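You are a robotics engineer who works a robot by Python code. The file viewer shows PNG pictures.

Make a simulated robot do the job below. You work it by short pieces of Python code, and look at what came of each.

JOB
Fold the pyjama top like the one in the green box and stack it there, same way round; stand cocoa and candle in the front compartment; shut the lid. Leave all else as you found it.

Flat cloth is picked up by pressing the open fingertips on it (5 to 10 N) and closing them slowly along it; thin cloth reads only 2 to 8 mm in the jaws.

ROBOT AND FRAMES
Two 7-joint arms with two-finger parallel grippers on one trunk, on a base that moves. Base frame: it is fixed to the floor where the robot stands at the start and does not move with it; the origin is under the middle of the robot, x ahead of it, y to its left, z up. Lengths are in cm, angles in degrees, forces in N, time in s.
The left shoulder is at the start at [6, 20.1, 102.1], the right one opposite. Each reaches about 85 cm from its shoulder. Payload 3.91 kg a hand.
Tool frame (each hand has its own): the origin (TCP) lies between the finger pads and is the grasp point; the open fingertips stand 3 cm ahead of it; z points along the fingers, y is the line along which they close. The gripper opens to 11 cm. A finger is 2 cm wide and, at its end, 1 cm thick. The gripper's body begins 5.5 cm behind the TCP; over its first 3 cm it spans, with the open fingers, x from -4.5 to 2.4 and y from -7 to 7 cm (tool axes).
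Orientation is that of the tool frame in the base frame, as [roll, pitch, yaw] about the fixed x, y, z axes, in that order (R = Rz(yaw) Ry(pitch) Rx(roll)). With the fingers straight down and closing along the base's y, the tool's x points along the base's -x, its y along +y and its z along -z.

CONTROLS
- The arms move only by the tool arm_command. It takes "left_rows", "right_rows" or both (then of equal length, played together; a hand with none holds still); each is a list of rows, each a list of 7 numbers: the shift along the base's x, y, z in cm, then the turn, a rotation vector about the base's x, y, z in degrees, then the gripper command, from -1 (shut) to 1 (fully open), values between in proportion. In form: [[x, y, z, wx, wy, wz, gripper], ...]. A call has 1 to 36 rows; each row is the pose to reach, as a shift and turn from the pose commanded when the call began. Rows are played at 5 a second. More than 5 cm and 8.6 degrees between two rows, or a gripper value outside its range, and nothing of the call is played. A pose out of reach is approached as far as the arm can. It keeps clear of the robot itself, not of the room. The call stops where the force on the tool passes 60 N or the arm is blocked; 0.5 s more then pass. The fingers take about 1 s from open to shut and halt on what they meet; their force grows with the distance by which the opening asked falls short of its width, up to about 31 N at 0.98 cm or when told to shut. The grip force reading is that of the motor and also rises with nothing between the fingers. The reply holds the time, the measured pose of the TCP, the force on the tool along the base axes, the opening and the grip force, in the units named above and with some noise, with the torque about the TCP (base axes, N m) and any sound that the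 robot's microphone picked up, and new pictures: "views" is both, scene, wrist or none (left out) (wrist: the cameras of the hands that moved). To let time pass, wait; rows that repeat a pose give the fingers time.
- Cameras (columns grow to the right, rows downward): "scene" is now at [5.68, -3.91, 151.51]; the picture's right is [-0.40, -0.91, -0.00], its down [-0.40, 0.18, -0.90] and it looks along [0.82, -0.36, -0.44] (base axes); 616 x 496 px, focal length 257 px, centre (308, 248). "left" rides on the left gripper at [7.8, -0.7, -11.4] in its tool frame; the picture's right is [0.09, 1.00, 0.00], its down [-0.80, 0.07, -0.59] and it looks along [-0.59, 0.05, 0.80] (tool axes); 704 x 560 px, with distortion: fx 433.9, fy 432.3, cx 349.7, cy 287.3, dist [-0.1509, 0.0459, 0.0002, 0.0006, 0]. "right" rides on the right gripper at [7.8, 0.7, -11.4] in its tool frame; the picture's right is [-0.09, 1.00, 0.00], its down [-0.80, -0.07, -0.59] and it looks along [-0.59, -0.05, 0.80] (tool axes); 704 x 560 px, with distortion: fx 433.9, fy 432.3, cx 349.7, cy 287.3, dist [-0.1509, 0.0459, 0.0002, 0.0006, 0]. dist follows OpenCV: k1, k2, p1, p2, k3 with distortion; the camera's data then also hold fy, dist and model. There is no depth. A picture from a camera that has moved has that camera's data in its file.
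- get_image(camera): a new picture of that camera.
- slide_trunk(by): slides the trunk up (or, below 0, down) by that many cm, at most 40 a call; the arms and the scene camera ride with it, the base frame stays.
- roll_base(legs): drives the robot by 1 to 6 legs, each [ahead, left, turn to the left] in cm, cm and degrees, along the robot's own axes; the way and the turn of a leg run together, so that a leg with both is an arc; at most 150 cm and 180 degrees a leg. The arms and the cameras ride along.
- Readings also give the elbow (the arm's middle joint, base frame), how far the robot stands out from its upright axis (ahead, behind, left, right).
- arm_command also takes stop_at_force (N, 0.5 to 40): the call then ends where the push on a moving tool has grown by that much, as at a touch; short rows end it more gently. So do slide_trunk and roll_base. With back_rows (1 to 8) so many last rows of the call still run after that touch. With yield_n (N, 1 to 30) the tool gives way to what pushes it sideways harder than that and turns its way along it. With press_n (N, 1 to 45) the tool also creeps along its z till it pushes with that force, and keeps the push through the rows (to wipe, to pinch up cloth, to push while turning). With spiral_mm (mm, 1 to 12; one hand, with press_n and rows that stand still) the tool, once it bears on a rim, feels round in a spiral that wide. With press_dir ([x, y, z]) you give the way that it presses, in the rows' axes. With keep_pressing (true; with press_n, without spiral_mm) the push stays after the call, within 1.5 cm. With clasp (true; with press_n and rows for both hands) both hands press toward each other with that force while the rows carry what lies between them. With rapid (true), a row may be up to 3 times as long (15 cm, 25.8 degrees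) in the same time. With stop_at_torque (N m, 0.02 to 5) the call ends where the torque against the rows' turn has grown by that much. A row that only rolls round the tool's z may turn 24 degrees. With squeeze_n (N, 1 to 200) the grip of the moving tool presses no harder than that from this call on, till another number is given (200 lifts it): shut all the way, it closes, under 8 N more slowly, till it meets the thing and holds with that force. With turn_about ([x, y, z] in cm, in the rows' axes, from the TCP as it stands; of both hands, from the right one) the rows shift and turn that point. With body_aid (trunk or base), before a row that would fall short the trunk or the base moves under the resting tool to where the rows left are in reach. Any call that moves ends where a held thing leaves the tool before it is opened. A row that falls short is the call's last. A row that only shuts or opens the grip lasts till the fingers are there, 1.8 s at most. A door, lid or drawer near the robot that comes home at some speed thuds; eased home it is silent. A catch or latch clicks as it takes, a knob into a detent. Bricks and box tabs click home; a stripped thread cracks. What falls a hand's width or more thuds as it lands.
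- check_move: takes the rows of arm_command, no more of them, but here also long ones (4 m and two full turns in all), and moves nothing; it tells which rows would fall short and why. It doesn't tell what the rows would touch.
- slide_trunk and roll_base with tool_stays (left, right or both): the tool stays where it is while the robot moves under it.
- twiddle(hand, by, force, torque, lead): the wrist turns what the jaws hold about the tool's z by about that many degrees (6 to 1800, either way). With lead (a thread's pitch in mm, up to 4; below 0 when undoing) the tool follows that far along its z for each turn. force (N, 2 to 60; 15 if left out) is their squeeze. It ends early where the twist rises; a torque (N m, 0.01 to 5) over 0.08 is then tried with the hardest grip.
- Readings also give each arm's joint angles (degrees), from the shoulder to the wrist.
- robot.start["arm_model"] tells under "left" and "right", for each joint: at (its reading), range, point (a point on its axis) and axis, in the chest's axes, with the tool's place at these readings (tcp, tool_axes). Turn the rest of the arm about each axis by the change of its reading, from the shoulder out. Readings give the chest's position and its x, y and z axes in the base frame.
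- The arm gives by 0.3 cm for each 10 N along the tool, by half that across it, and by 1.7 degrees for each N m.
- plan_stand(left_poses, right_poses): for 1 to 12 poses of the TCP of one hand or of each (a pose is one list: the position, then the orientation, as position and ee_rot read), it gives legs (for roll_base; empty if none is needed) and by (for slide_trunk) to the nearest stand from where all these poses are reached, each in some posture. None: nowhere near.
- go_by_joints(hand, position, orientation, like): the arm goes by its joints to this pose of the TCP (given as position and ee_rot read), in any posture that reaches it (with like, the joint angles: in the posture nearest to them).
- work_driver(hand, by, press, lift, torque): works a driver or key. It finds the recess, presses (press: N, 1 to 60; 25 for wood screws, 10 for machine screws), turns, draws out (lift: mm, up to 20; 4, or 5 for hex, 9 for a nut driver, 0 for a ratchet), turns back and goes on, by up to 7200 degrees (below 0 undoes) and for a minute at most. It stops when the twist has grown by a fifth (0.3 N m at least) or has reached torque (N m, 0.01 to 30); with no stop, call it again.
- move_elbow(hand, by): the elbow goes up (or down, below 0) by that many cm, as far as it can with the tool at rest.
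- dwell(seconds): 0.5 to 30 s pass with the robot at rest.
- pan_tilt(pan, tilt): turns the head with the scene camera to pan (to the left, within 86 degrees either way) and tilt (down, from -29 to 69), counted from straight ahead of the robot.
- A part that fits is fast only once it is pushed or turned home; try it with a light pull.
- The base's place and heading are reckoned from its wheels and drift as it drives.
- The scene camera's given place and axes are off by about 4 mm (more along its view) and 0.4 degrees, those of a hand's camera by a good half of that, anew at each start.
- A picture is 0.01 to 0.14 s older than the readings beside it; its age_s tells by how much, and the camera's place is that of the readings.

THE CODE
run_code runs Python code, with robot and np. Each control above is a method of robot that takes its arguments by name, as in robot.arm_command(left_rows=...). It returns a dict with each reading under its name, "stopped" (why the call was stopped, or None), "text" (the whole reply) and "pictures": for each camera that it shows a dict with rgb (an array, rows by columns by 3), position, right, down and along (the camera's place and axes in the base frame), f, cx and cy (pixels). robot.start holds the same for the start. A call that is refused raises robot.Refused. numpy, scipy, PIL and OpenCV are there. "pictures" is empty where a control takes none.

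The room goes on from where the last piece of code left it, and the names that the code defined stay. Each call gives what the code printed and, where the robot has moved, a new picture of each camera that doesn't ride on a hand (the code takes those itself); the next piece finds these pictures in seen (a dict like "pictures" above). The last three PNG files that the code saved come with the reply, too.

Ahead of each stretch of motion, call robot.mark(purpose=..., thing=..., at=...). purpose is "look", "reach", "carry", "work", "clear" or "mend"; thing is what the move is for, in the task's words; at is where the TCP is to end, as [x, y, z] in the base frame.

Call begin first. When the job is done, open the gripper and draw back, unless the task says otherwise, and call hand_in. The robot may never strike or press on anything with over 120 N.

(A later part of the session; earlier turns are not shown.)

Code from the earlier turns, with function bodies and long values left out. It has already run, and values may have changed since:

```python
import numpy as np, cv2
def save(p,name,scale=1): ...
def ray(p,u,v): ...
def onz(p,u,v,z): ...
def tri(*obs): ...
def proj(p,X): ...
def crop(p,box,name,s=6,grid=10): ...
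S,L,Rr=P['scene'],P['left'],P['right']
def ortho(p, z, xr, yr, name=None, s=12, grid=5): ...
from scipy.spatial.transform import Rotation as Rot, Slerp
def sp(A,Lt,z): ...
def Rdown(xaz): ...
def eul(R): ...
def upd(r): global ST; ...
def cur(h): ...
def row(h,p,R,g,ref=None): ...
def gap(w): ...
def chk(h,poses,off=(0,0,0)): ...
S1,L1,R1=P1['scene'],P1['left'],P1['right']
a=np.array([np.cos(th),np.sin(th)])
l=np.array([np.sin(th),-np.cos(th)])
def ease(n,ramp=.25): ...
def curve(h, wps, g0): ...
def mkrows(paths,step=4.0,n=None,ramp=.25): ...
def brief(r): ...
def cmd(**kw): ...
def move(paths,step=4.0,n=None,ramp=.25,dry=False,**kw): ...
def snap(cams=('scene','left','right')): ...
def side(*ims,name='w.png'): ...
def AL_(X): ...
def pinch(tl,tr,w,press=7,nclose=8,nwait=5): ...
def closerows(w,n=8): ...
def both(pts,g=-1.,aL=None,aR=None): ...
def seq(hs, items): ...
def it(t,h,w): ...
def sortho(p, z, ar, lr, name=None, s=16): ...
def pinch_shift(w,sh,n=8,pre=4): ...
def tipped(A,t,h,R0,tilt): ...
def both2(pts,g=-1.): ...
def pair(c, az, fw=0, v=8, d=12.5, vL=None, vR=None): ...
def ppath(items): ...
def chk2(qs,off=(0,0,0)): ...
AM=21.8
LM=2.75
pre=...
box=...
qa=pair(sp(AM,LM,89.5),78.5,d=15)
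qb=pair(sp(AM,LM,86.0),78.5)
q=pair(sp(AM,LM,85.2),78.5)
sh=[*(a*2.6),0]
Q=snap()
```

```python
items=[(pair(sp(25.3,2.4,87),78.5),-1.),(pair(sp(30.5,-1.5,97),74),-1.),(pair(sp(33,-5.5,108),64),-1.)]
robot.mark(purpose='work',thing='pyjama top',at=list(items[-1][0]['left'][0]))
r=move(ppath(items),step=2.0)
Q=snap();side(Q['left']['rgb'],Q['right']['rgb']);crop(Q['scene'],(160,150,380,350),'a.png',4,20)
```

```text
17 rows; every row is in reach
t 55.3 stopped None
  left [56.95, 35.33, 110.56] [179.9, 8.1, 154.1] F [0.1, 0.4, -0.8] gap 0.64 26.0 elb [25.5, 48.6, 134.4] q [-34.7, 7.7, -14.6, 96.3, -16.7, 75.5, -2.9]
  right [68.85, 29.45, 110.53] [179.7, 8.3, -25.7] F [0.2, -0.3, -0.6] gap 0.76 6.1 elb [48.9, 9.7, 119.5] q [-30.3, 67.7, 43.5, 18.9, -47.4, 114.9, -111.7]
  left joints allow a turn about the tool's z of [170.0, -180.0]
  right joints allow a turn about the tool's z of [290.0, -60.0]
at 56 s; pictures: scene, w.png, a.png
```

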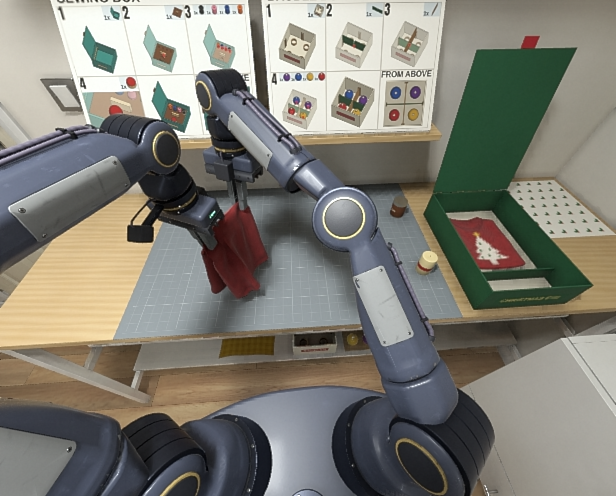

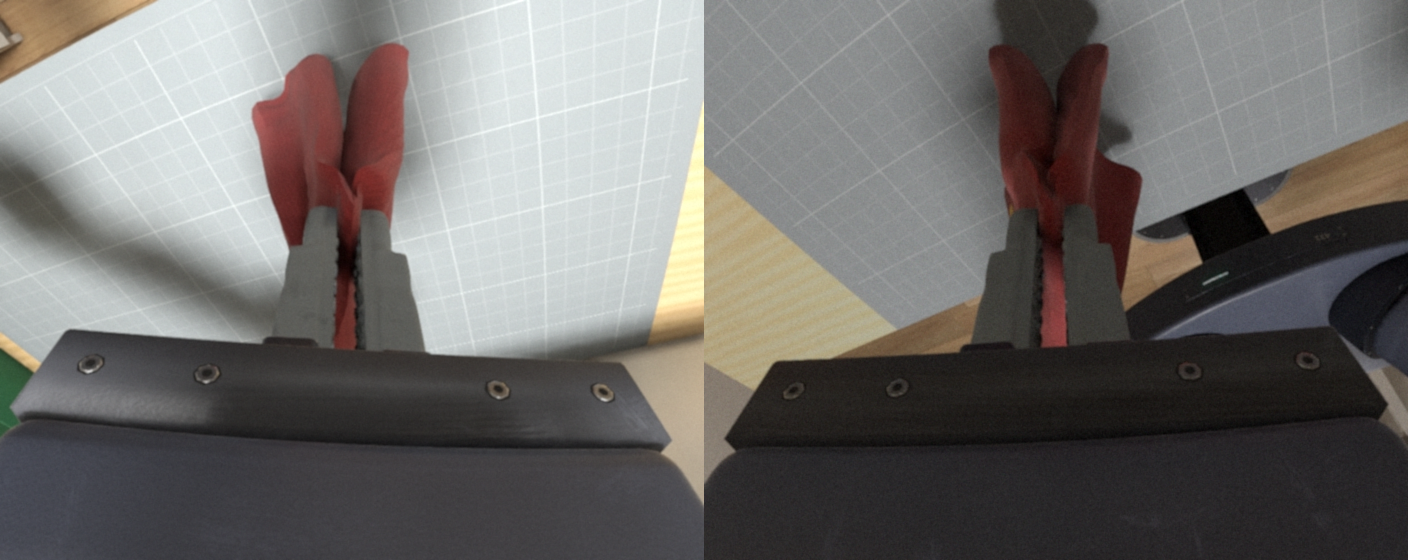

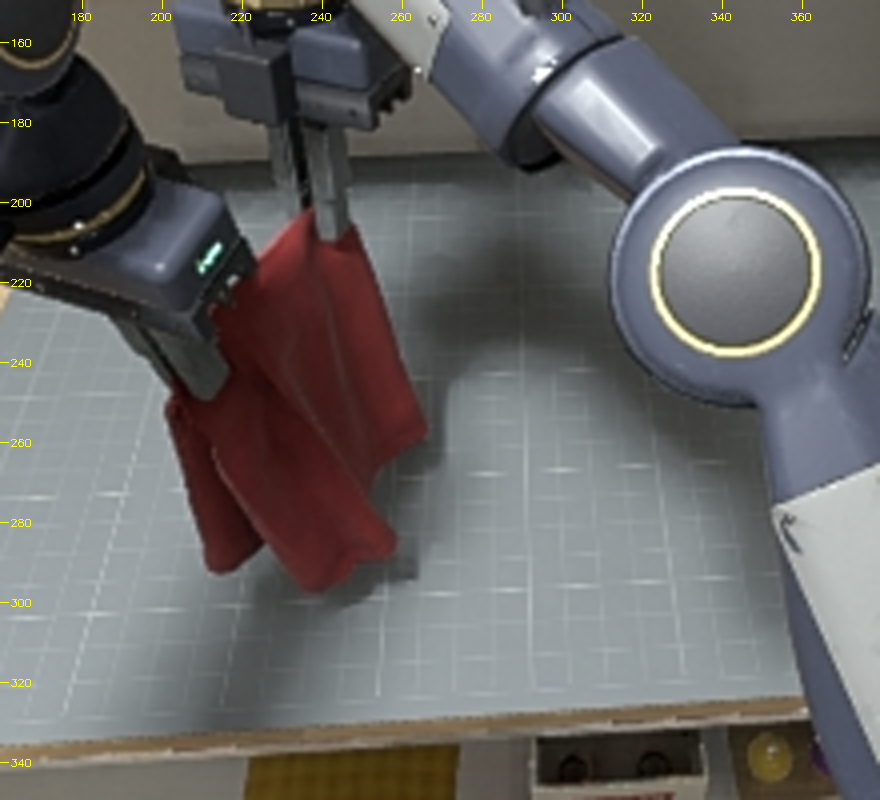

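```python
crop(Q['left'],(230,20,440,280),'a.png',4,20);crop(Q['right'],(260,20,470,300),'b.png',4,20)
def rel(X):
    c=np.array(sp(33,-5.5,108));u=np.array([np.cos(np.radians(64)),np.sin(np.radians(64)),0]);lf=np.array([-u[1],u[0],0]);d=np.array(X)-c
    return np.round([d@u,d@lf,d[2]],1)
for nm,o in dict(hemN=[(Q['scene'],238,297),(Q['left'],312,55)],hemPleat=[(Q['scene'],258,287),(Q['left'],254,106),(Q['right'],437,178)],hemF=[(Q['scene'],266,257),(Q['right'],398,44)],shN=[(Q['scene'],213,292),(Q['left'],400,44)]).items():
    X,e=tri(*o);print(nm,X,e,rel(X))
```

```text
hemN [55.12 32.96 89.58] [0.02, 0.02] [ -2.8   7.3 -18.4]
hemPleat [57.21 27.66 89.66] [0.35, 0.38, 0.23] [ -6.6   3.1 -18.3]
hemF [68.09 25.79 88.68] [0.18, 0.18] [ -3.5  -7.5 -19.3]
shN [56.   38.76 91.61] [0.02, 0.02] [  2.8   9.1 -16.4]
at 56 s; pictures: a.png, b.png
```

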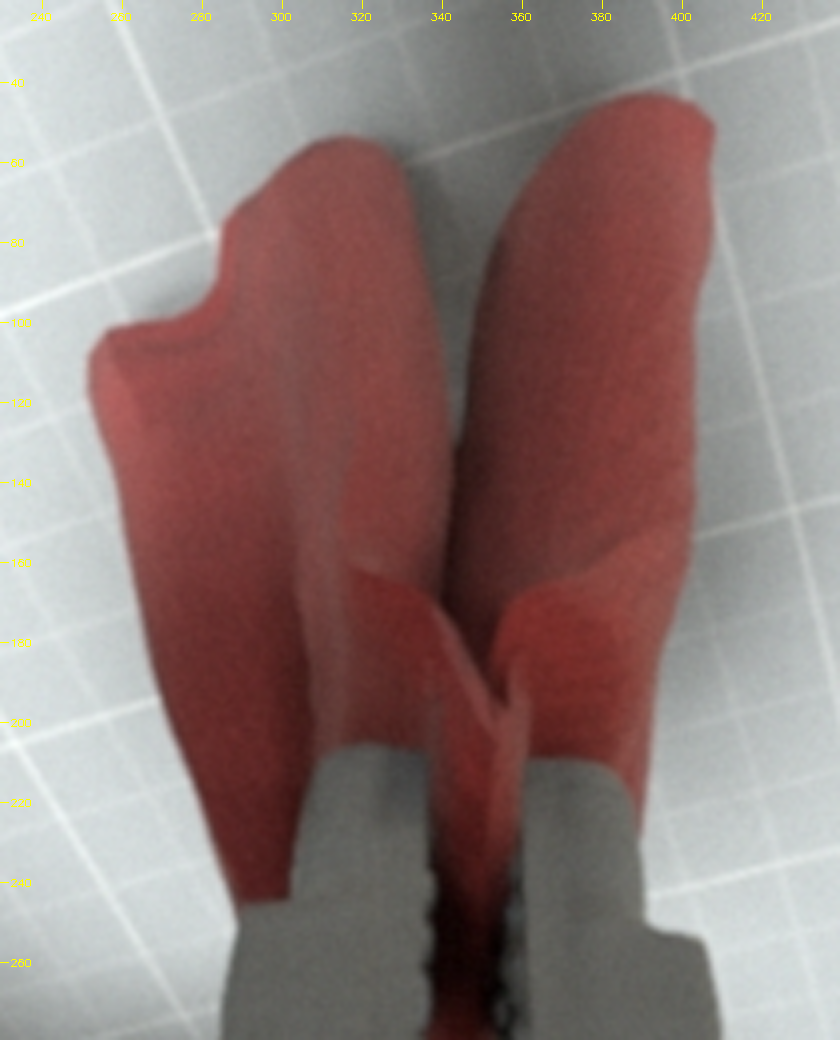

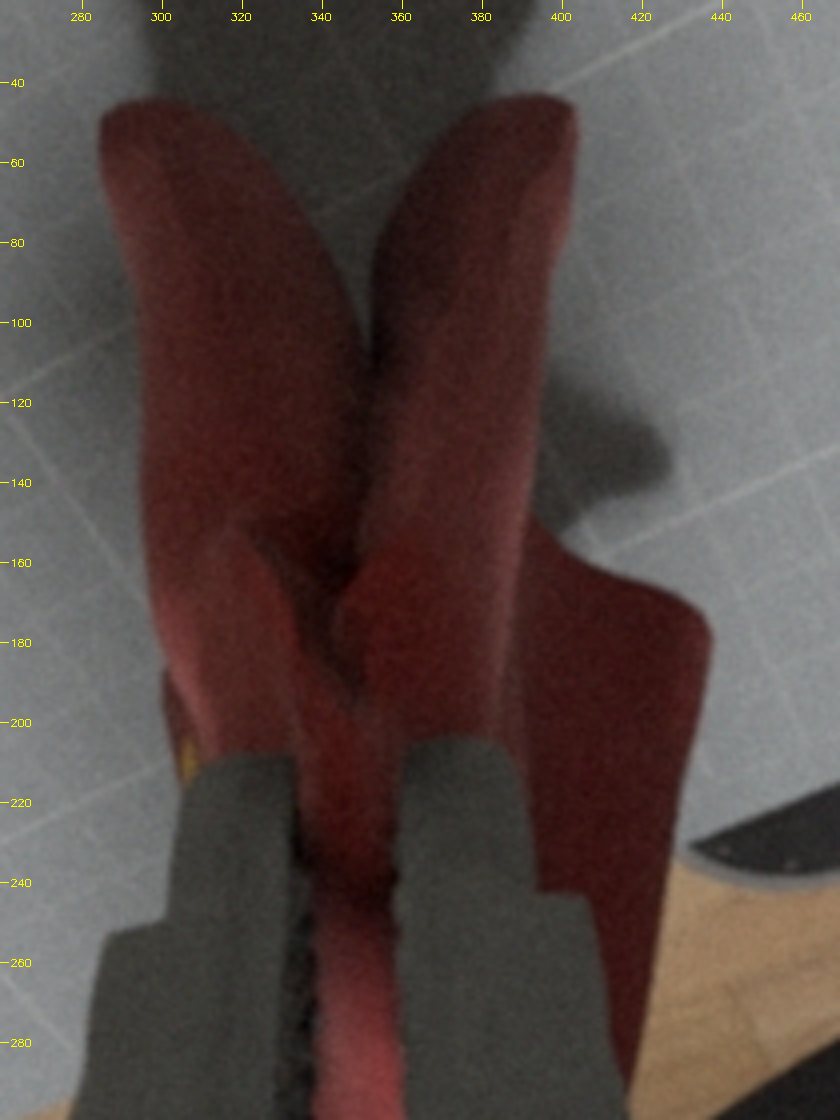

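```python
items=[(pair([63,22,114],42,8,d=12.7),-1.),(pair([65,8,117],15,28,d=13),-1.),(pair([69,-3.3,117.5],-1.5,45,d=13),-1.)]
robot.mark(purpose='carry',thing='pyjama top',at=list(items[-1][0]['left'][0]))
r=move(ppath(items),step=2.8)
Q=snap();side(Q['left']['rgb'],Q['right']['rgb']);crop(Q['scene'],(280,100,500,300),'a.png',4,20)
```

```text
21 rows; every row is in reach
t 61.5 stopped None
  left [67.04, 3.64, 119.68] [134.6, 5.9, 82.8] F [0.3, -0.1, -0.8] gap 0.62 25.9 elb [34.6, 32.49, 132.6] q [-53.3, 39.0, 0.4, 64.6, -45.5, 59.9, -31.5]
  right [66.74, -10.17, 119.57] [-134.6, 5.7, -86.2] F [0.3, -1.6, -0.6] gap 0.76 6.0 elb [20.9, -11.2, 134.2] q [50.1, -2.6, 47.9, 91.3, -6.5, 45.0, -98.5]
  left joints allow a turn about the tool's z of [140.0, -250.0]
  right joints allow a turn about the tool's z of [320.0, -70.0]
at 62 s; pictures: scene, w.png, a.png
```

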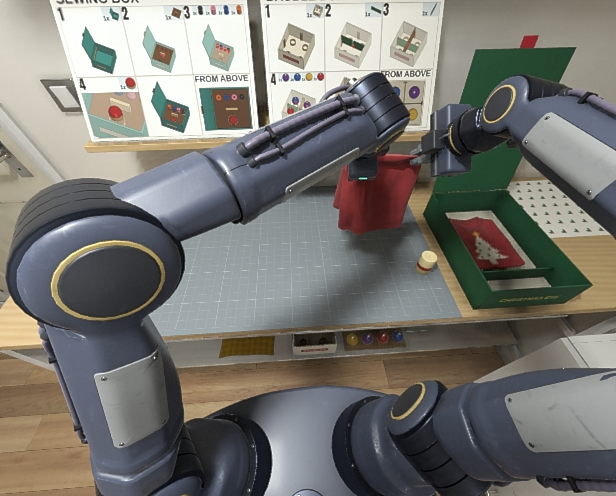

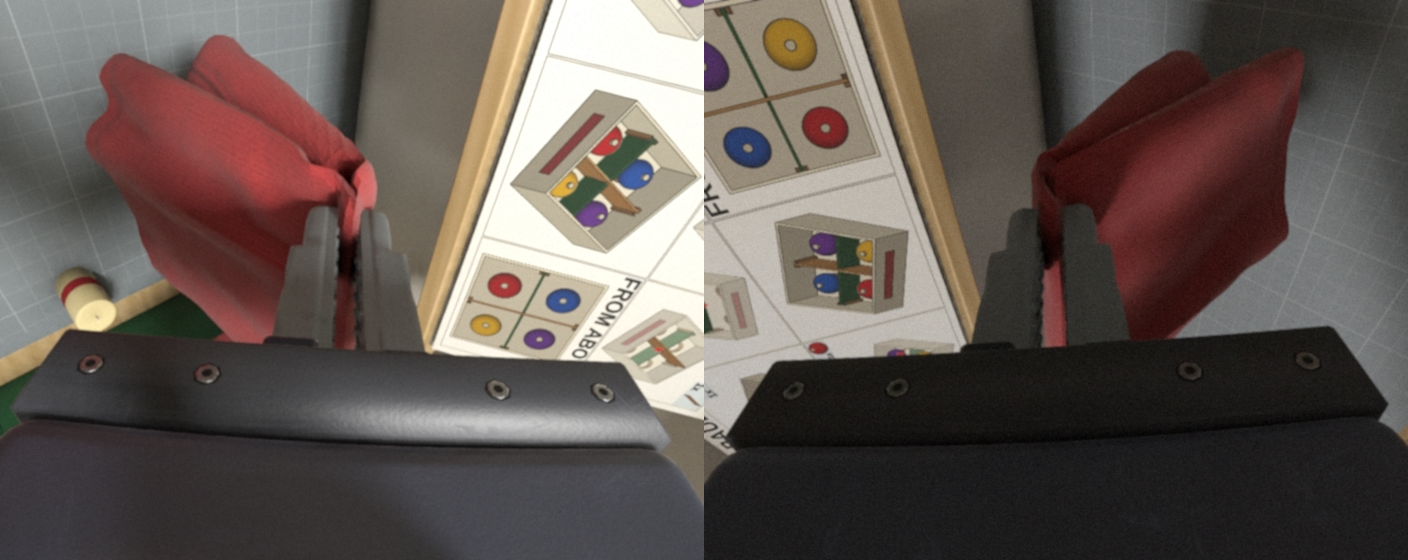

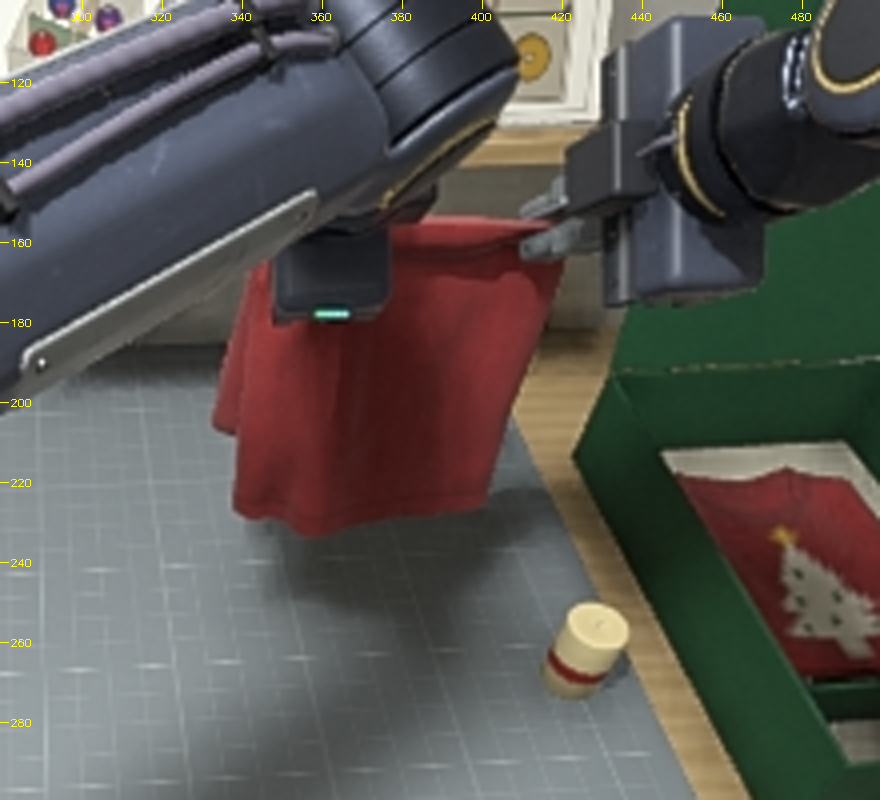

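```python
c0=np.array([69,-3.3,117.5])
for nm,o in dict(hemL=[(Q['scene'],339,228),(Q['left'],112,55)],pleat=[(Q['scene'],357,233),(Q['left'],87,140),(Q['right'],584,236)],hemR=[(Q['scene'],400.5,225.5),(Q['right'],598,50)],shL=[(Q['scene'],333,206),(Q['left'],218,36)]).items():
    X,e=tri(*o);print(nm,X,e,(X-c0).round(1))
o,d=ray(Q['right'],480,50)
for y in(-11,-12,-13): print((o+d*(y-o[1])/d[1]-c0).round(1))
```

```text
hemL [68.07  5.07 98.54] [0.03, 0.03] [ -0.9   8.4 -19. ]
pleat [65.38  0.57 98.53] [0.34, 0.16, 0.22] [ -3.6   3.9 -19. ]
hemR [ 67.47 -11.91  98.13] [0.14, 0.14] [ -1.5  -8.6 -19.4]
shL [ 73.3    5.97 101.87] [0.13, 0.13] [  4.3   9.3 -15.6]
[  6.1  -7.7 -19.3]
[  4.1  -8.7 -15.8]
[  2.1  -9.7 -12.4]
at 62 s; pictures: none, as the robot has not moved
```

```python
o,d=ray(S1,492,492);print([(o+d*(y-o[1])/d[1]).round(1) for y in(-45,-50)])
print('cab top edge',[onz(S1,u,v,82.3).round(1) for u,v in[(563,337),(615,390)]],[onz(S,u,v,82.3).round(1) for u,v in[(412,391),(497,495)]])
box=[pair([76,-42.5,116],-1.5,45,d=13),pair([79,-42.5,107],-1.5,50,d=13),pair([83,-42.5,105],-1.5,55,d=13),pair([71,-42.5,97],-1.5,35,d=13),pair([61,-42.5,87.3],-1.5,10,d=13)]
for off in[(0,-36,0),(0,-33,0)]: print(chk2(box,off))
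save(Q['scene'],'a.png',2)
```

```text
[array([  6.4, -45. ,  23.6]), array([  5.3, -50. ,  13.8])]
cab top edge [array([ 38.8, -49.6,  82.3]), array([ 26.2, -52.3,  82.3])] [array([ 38. , -50.9,  82.3]), array([ 13.3, -50. ,  82.3])]
every row is in reach
every row is in reach
at 62 s; pictures: scene, a.png
```

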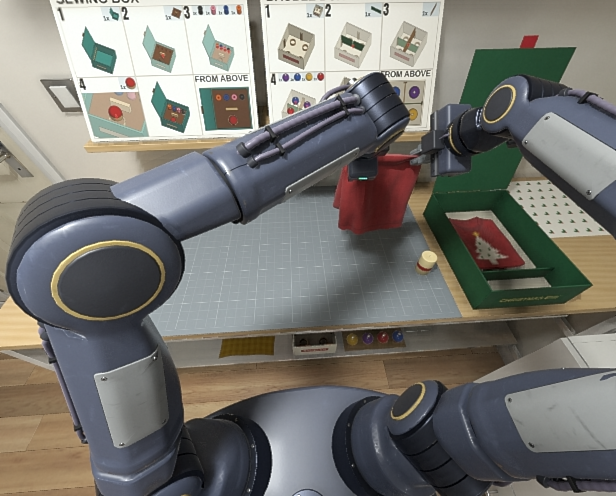

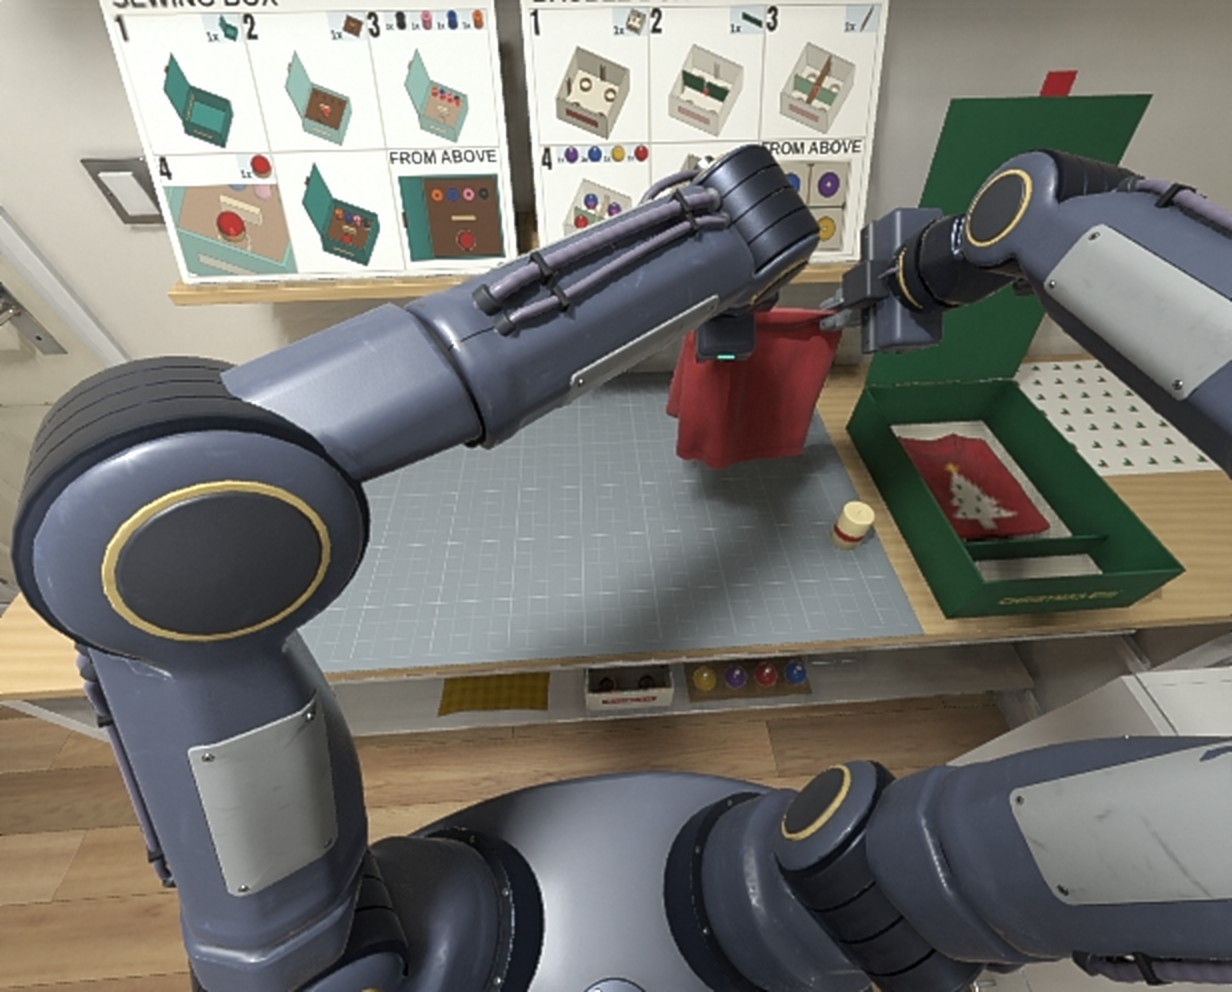

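```python
robot.mark(purpose='carry',thing='pyjama top',at=[67,-29.4,119.7])
r=upd(robot.roll_base(legs=[[0,-33,0]]));brief(r);print(r['robot x, y, heading'])
r=upd(robot.pan_tilt(pan=-22,tilt=48))
Q=snap();side(Q['left']['rgb'],Q['right']['rgb']);save(Q['scene'],'a.png',2)
```

```text
t 64.5 stopped None
  left [67.09, -29.3, 119.6] [134.8, 5.5, 82.6] F [0.4, -0.4, -0.8] gap 0.62 25.1 elb [34.8, -0.3, 132.6] q [-53.3, 39.3, 0.4, 64.3, -45.5, 60.3, -31.7]
  right [66.71, -43.11, 119.54] [-134.6, 5.7, -86.5] F [0.1, -1.7, -0.3] gap 0.76 6.0 elb [20.9, -43.9, 134.2] q [50.1, -2.6, 47.8, 91.3, -6.4, 45.0, -98.6]
[16.19, -13.13, -0.4]
at 66 s; pictures: scene, w.png, a.png
```

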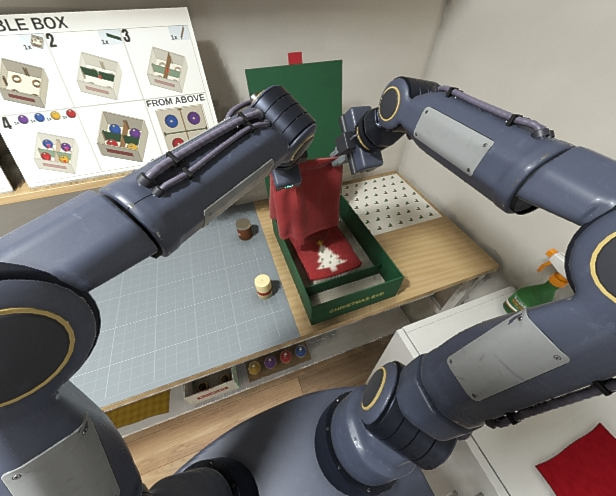

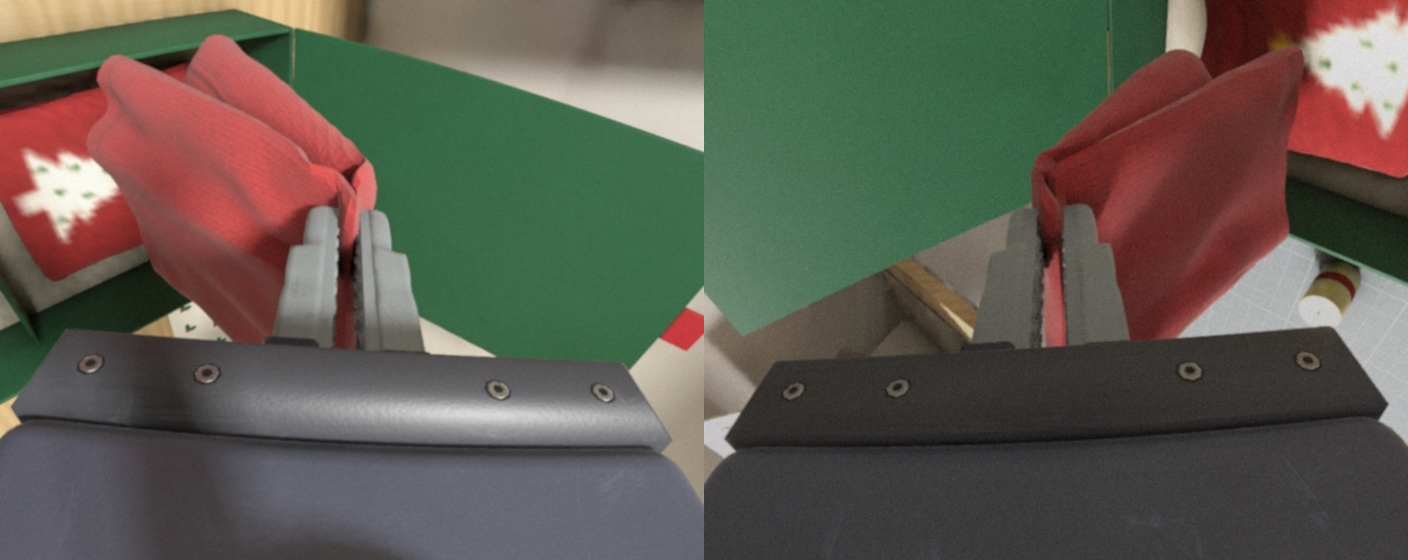

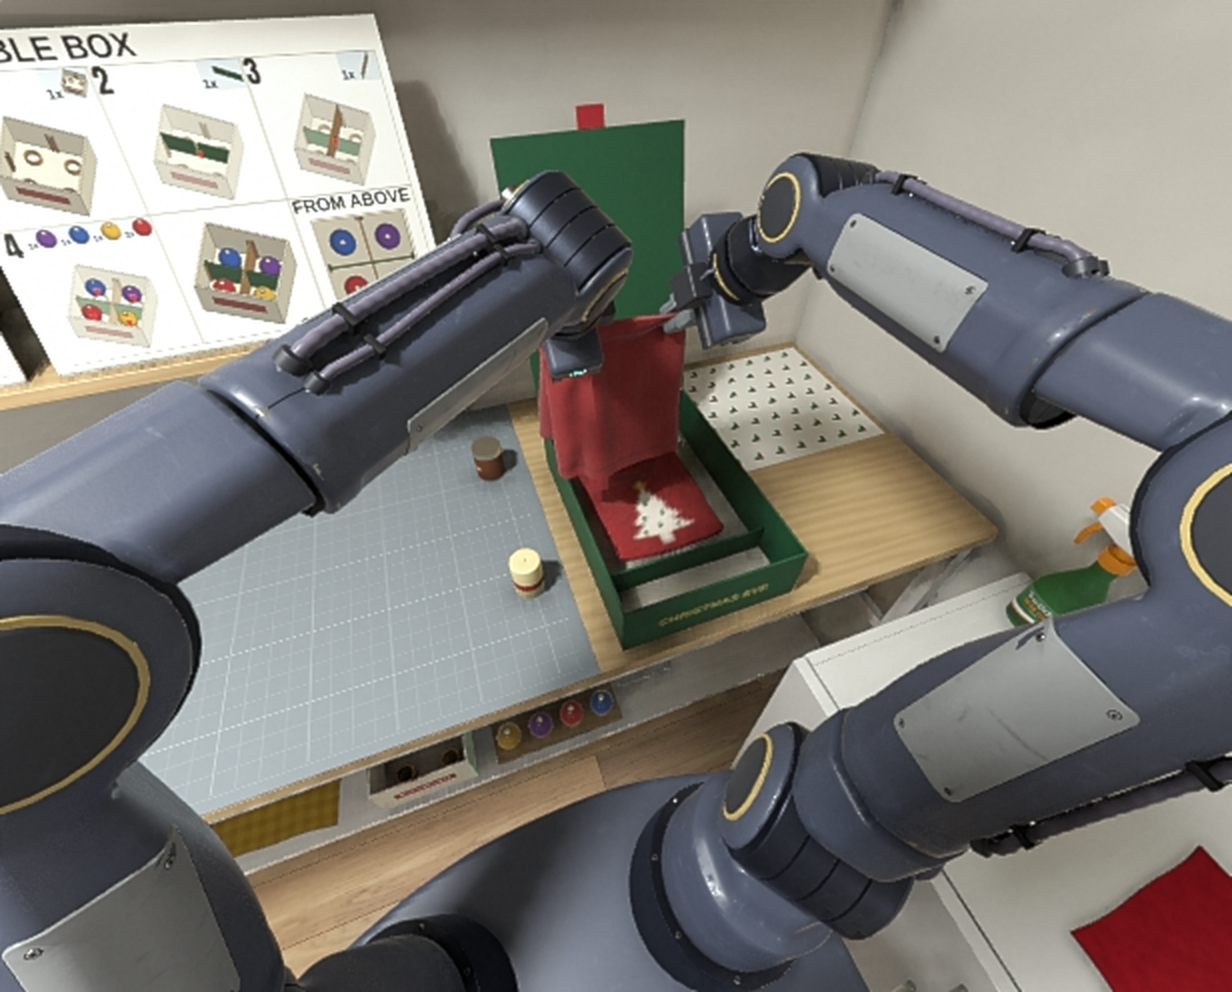

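```python
Q2=Q
ortho(Q['scene'],86.1,(42,92),(-62,-14),'a.png',18);
o1=ortho(Q['left'],86.1,(42,92),(-62,-24),'b.png',18);o2=ortho(Q['right'],86.1,(42,92),(-62,-14),'c.png',18);
print('hinge L',tri((Q['left'],293,28),(S,288,287.5)))
print('dot2',tri((Q['left'],60,192),(Q['right'],687,66)))
print('candle wick',tri((Q['right'],617,311),(Q['scene'],262.5,280)))
```

```text
hinge L (array([ 84.8 , -29.96,  94.33]), [0.34, 0.34])
dot2 (array([ 64.06, -41.59,  86.09]), [0.19, 0.19])
candle wick (array([ 62.1 , -20.05,  90.55]), [0.08, 0.08])
at 66 s; pictures: a.png, b.png, c.png
```

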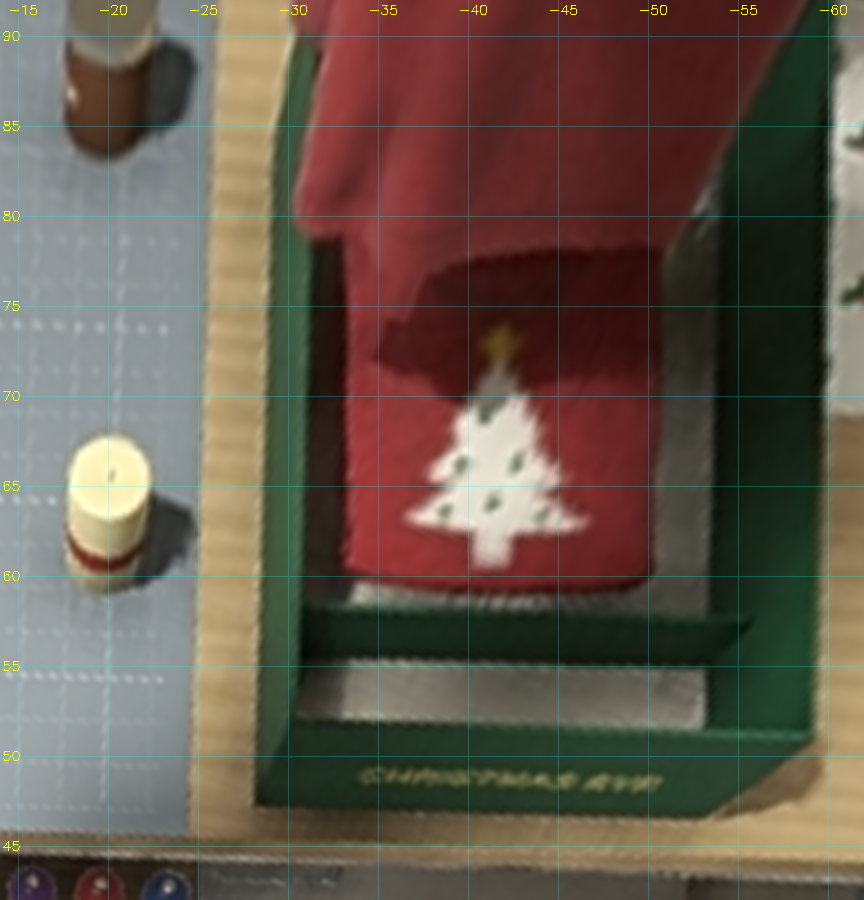

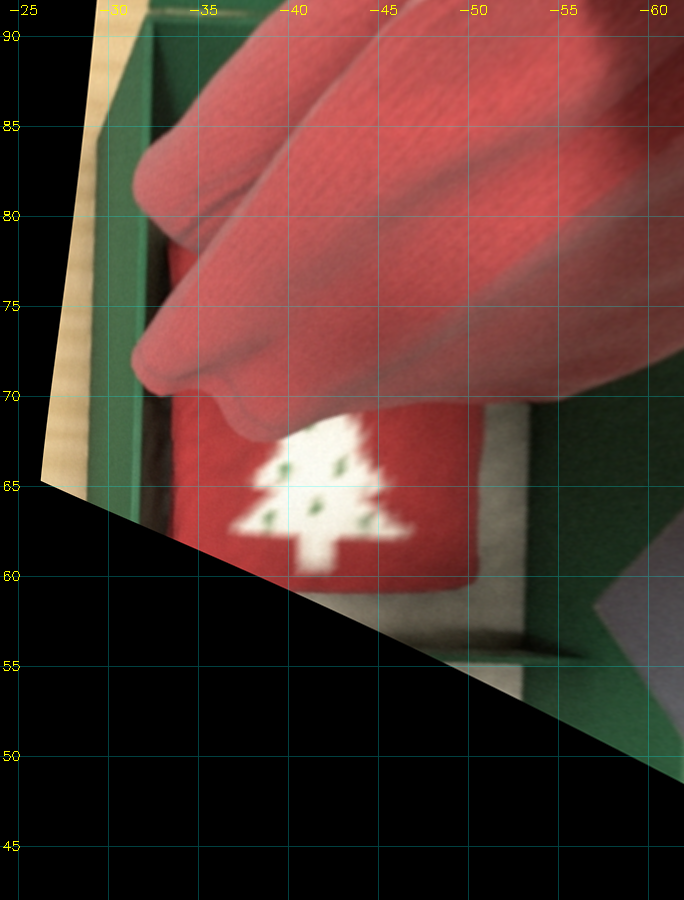

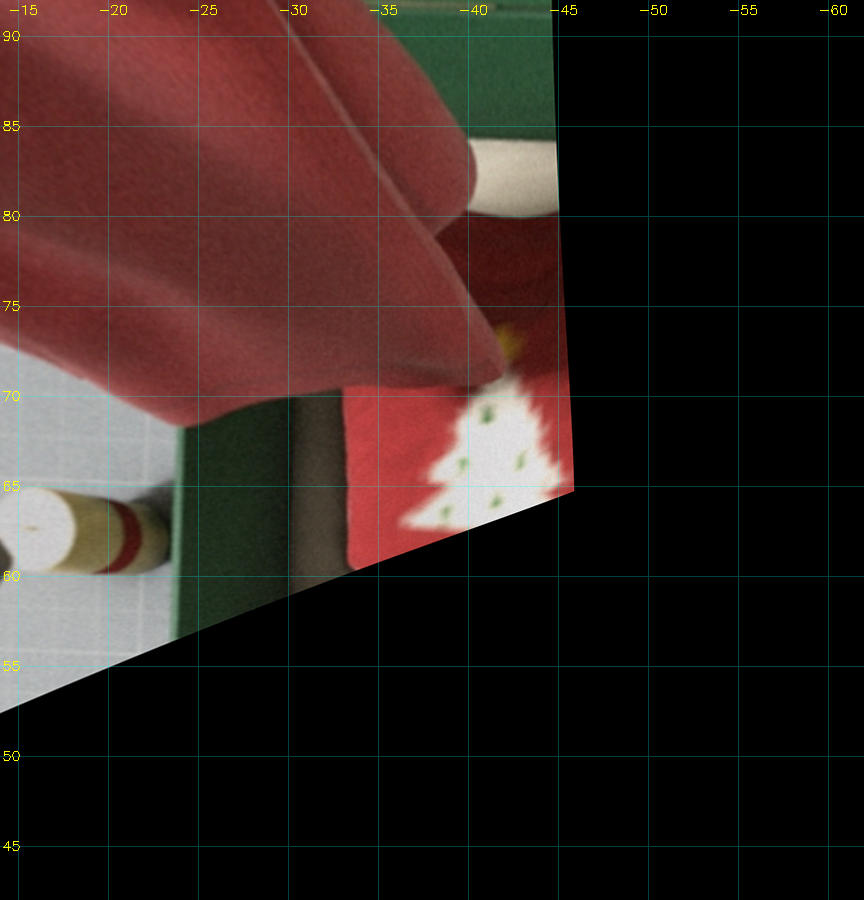

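```python
AZ=-1.3
def yb(x): return -41.65-(x-60)*0.022
def bx(x,z,fw,d=13): return pair([x,yb(x),z],AZ,fw,d=d)
items=[(bx(75,117,45),-1.),(bx(78.3,111,48),-1.),(bx(81.5,107.2,50),-1.),(bx(82.5,105.4,50),-1.)]
robot.mark(purpose='carry',thing='pyjama top',at=list(items[-1][0]['left'][0]))
r=move(ppath(items),step=1.7)
Q=snap();side(Q['left']['rgb'],Q['right']['rgb']);crop(Q['scene'],(240,130,420,330),'a.png',5,20)
```

```text
17 rows; every row is in reach
t 70.9 stopped None
  left [80.35, -35.2, 107.28] [129.9, 5.4, 82.7] F [0.2, -0.2, -0.6] gap 0.62 25.4 elb [43.3, -9.1, 122.9] q [-46.0, 65.4, -3.3, 43.3, -48.3, 47.2, -31.9]
  right [80.0, -49.02, 107.37] [-129.9, 5.0, -85.5] F [0.2, -1.5, -0.4] gap 0.76 6.5 elb [33.6, -52.9, 127.1] q [39.5, 27.0, 38.1, 81.0, -28.4, 28.2, -94.7]
  left joints allow a turn about the tool's z of [140.0, -220.0]
  right joints allow a turn about the tool's z of [320.0, -100.0]
at 71 s; pictures: scene, w.png, a.png
```

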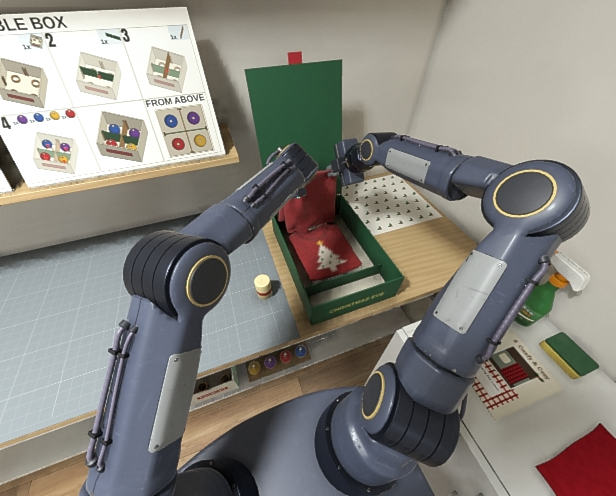

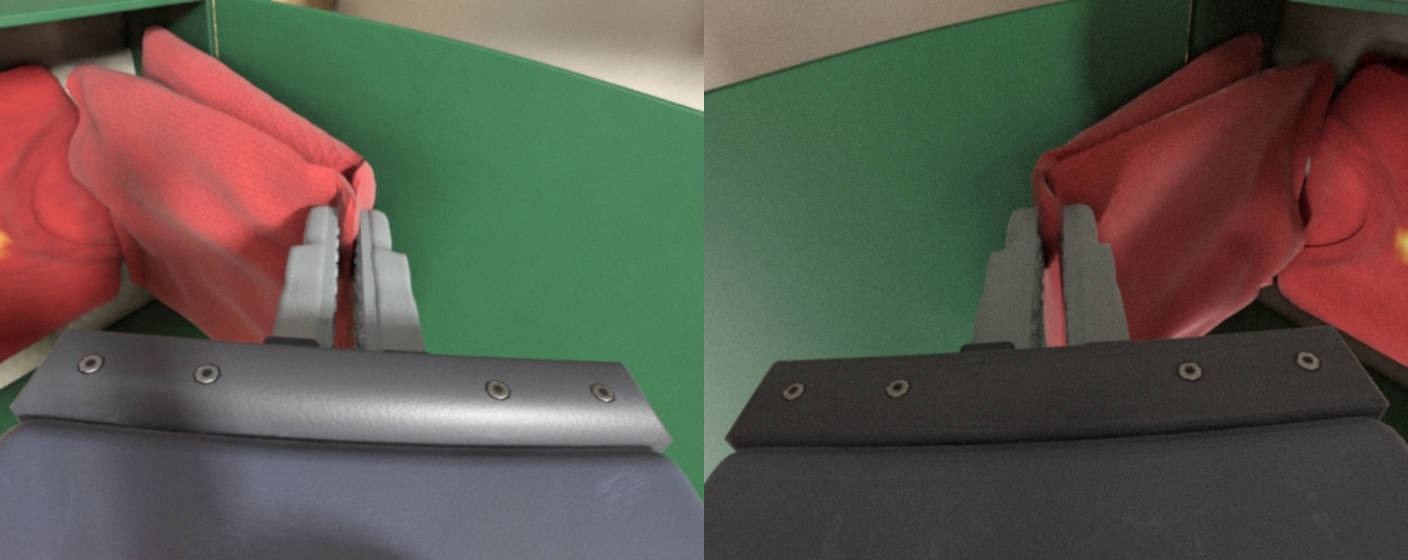

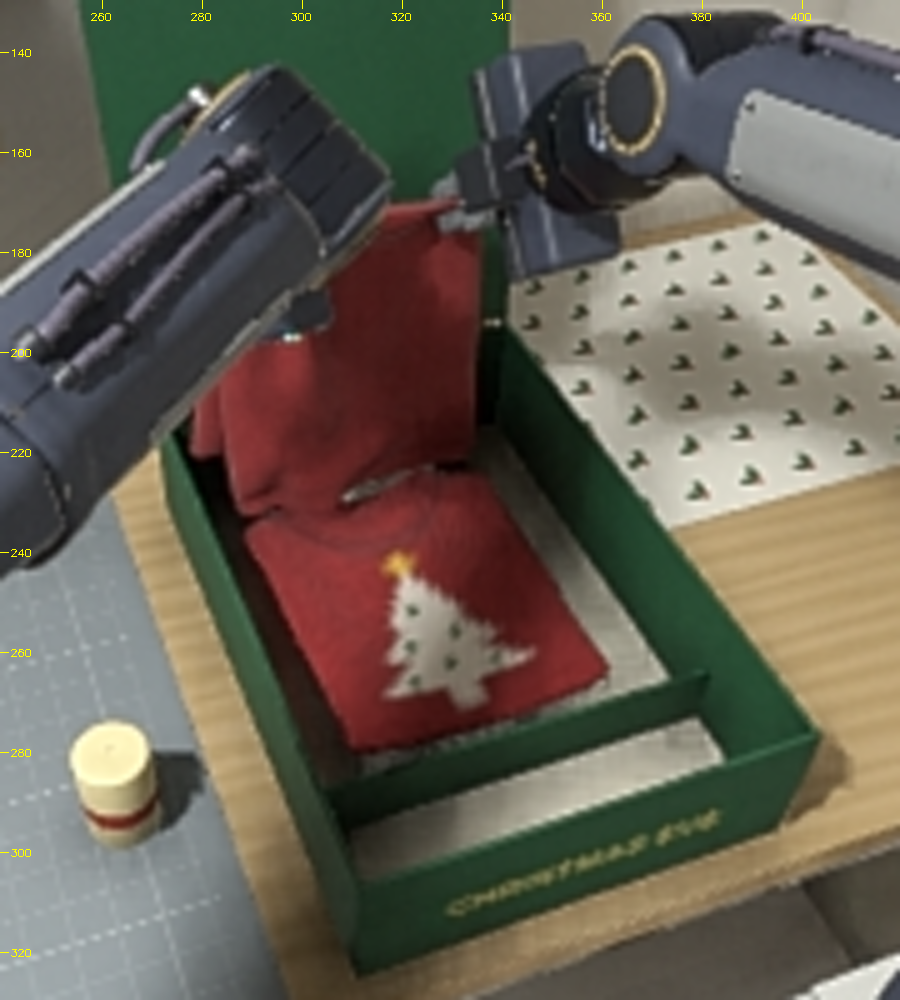

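```python
items=[(bx(78,104.4,48),-1.),(bx(72.5,99.6,38),-1.),(bx(66,92.5,23),-1.),(bx(62.8,89.2,13),-1.),(bx(61.3,87.8,10),-1.)]
robot.mark(purpose='carry',thing='pyjama top',at=list(items[-1][0]['left'][0]))
r=move(ppath(items),step=1.6)
Q=snap();side(Q['left']['rgb'],Q['right']['rgb']);crop(Q['scene'],(240,150,420,350),'a.png',5,20)
```

```text
22 rows; every row is in reach
t 75.9 stopped None
  left [60.99, -34.75, 90.82] [169.9, 7.9, 87.1] F [1.4, 0.1, 2.1] gap 0.62 24.9 elb [43.9, -6.7, 124.0] q [-42.6, 61.8, 9.3, 70.8, -29.6, 53.3, -27.4]
  right [60.64, -48.53, 90.79] [-169.8, 8.1, -89.8] F [1.6, -1.1, 1.5] gap 0.76 6.2 elb [30.7, -53.4, 127.9] q [48.1, 23.2, 34.0, 103.8, -29.3, 46.4, -90.7]
  left joints allow a turn about the tool's z of [160.0, -240.0]
  right joints allow a turn about the tool's z of [330.0, -110.0]
at 76 s; pictures: scene, w.png, a.png
```

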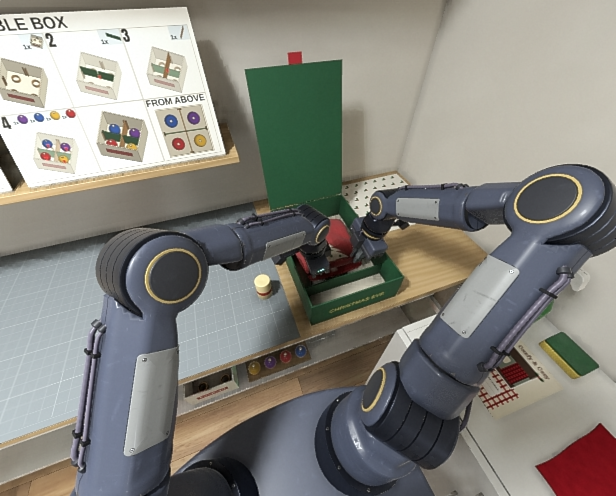

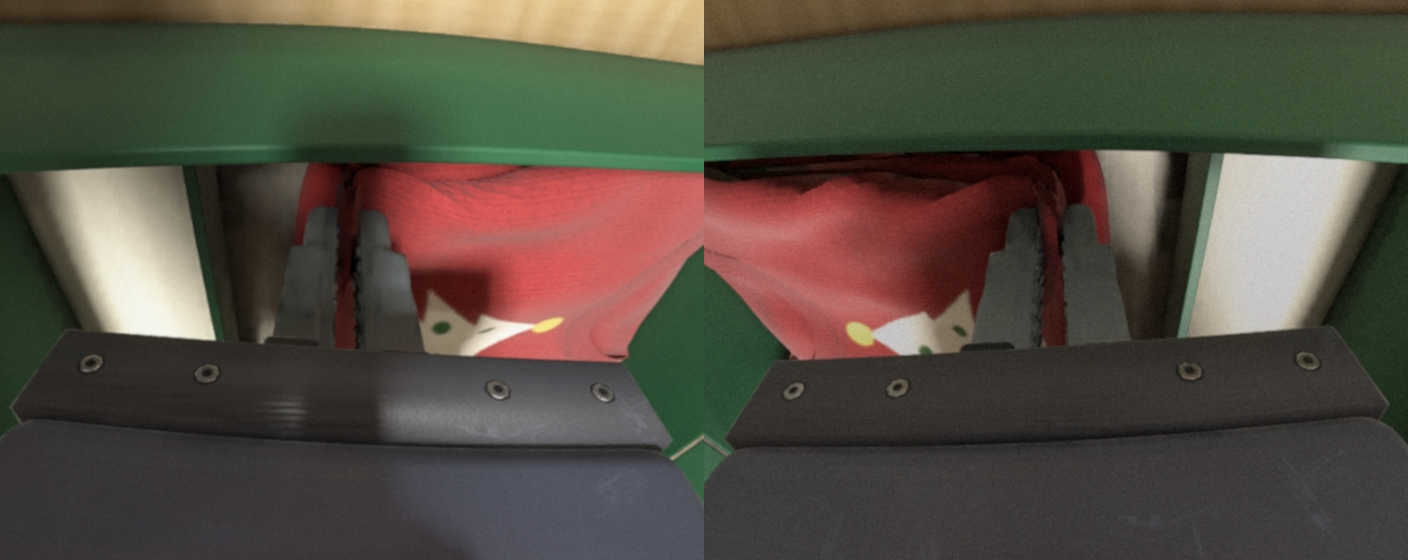

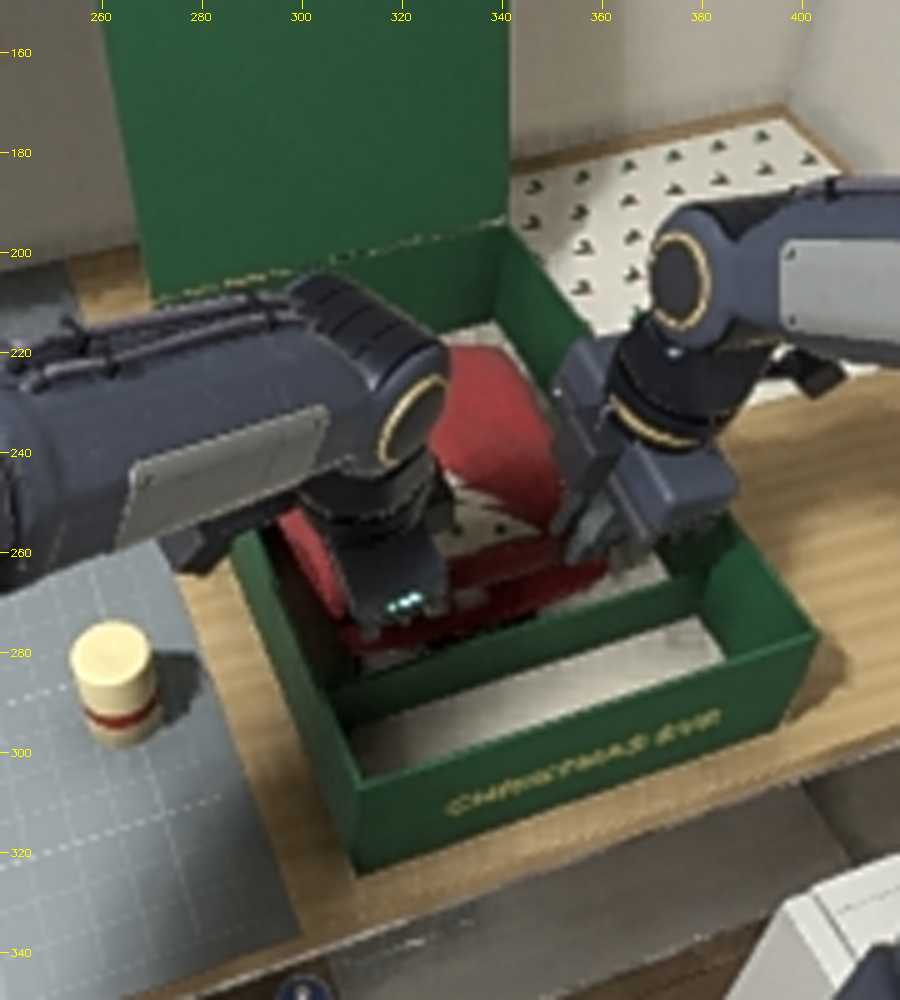

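```python
its=[(61.3,87.9,1.8),(61.2,88.0,3),(60.9,88.3,3.8),(60.5,88.7,4),(60.1,89.4,4.2),(59.8,90.6,4.5),(59.6,92.8,4.5),(59.6,95.8,4.5)]
rows={h+'_rows':[row(h,*bx(x,z,10)[h],gap(w)) for x,z,w in its] for h in('left','right')}
for k,(z,d) in enumerate([(98.5,16),(100.3,21),(101.5,27),(102,32),(102,34)]):
    for h in('left','right'): rows[h+'_rows'].append(row(h,*bx(59.6+k*.5,z,10,d)[h],gap(4.5+k*.6)))
robot.mark(purpose='clear',thing='pyjama top',at=list(bx(61.6,102,10,34)['left'][0]))
r=cmd(**rows)
Q=snap();side(Q['left']['rgb'],Q['right']['rgb']);crop(Q['scene'],(240,150,420,350),'a.png',5,20)
```

```text
t 79.1 stopped None
  left [61.43, -24.25, 104.84] [169.9, 7.9, 87.0] F [0.5, 0.2, -0.4] gap 6.95 0.0 elb [39.7, 3.6, 130.7] q [-35.9, 40.2, 12.3, 77.2, -25.2, 66.7, -37.5]
  right [60.65, -59.25, 104.79] [-170.0, 8.2, -89.9] F [0.4, -0.9, -0.6] gap 6.92 0.1 elb [27.6, -52.1, 129.6] q [54.5, 17.2, 35.2, 77.8, -17.6, 74.5, -110.3]
  left joints allow a turn about the tool's z of [150.0, -260.0]
  right joints allow a turn about the tool's z of [290.0, -90.0]
at 79 s; pictures: scene, w.png, a.png
```

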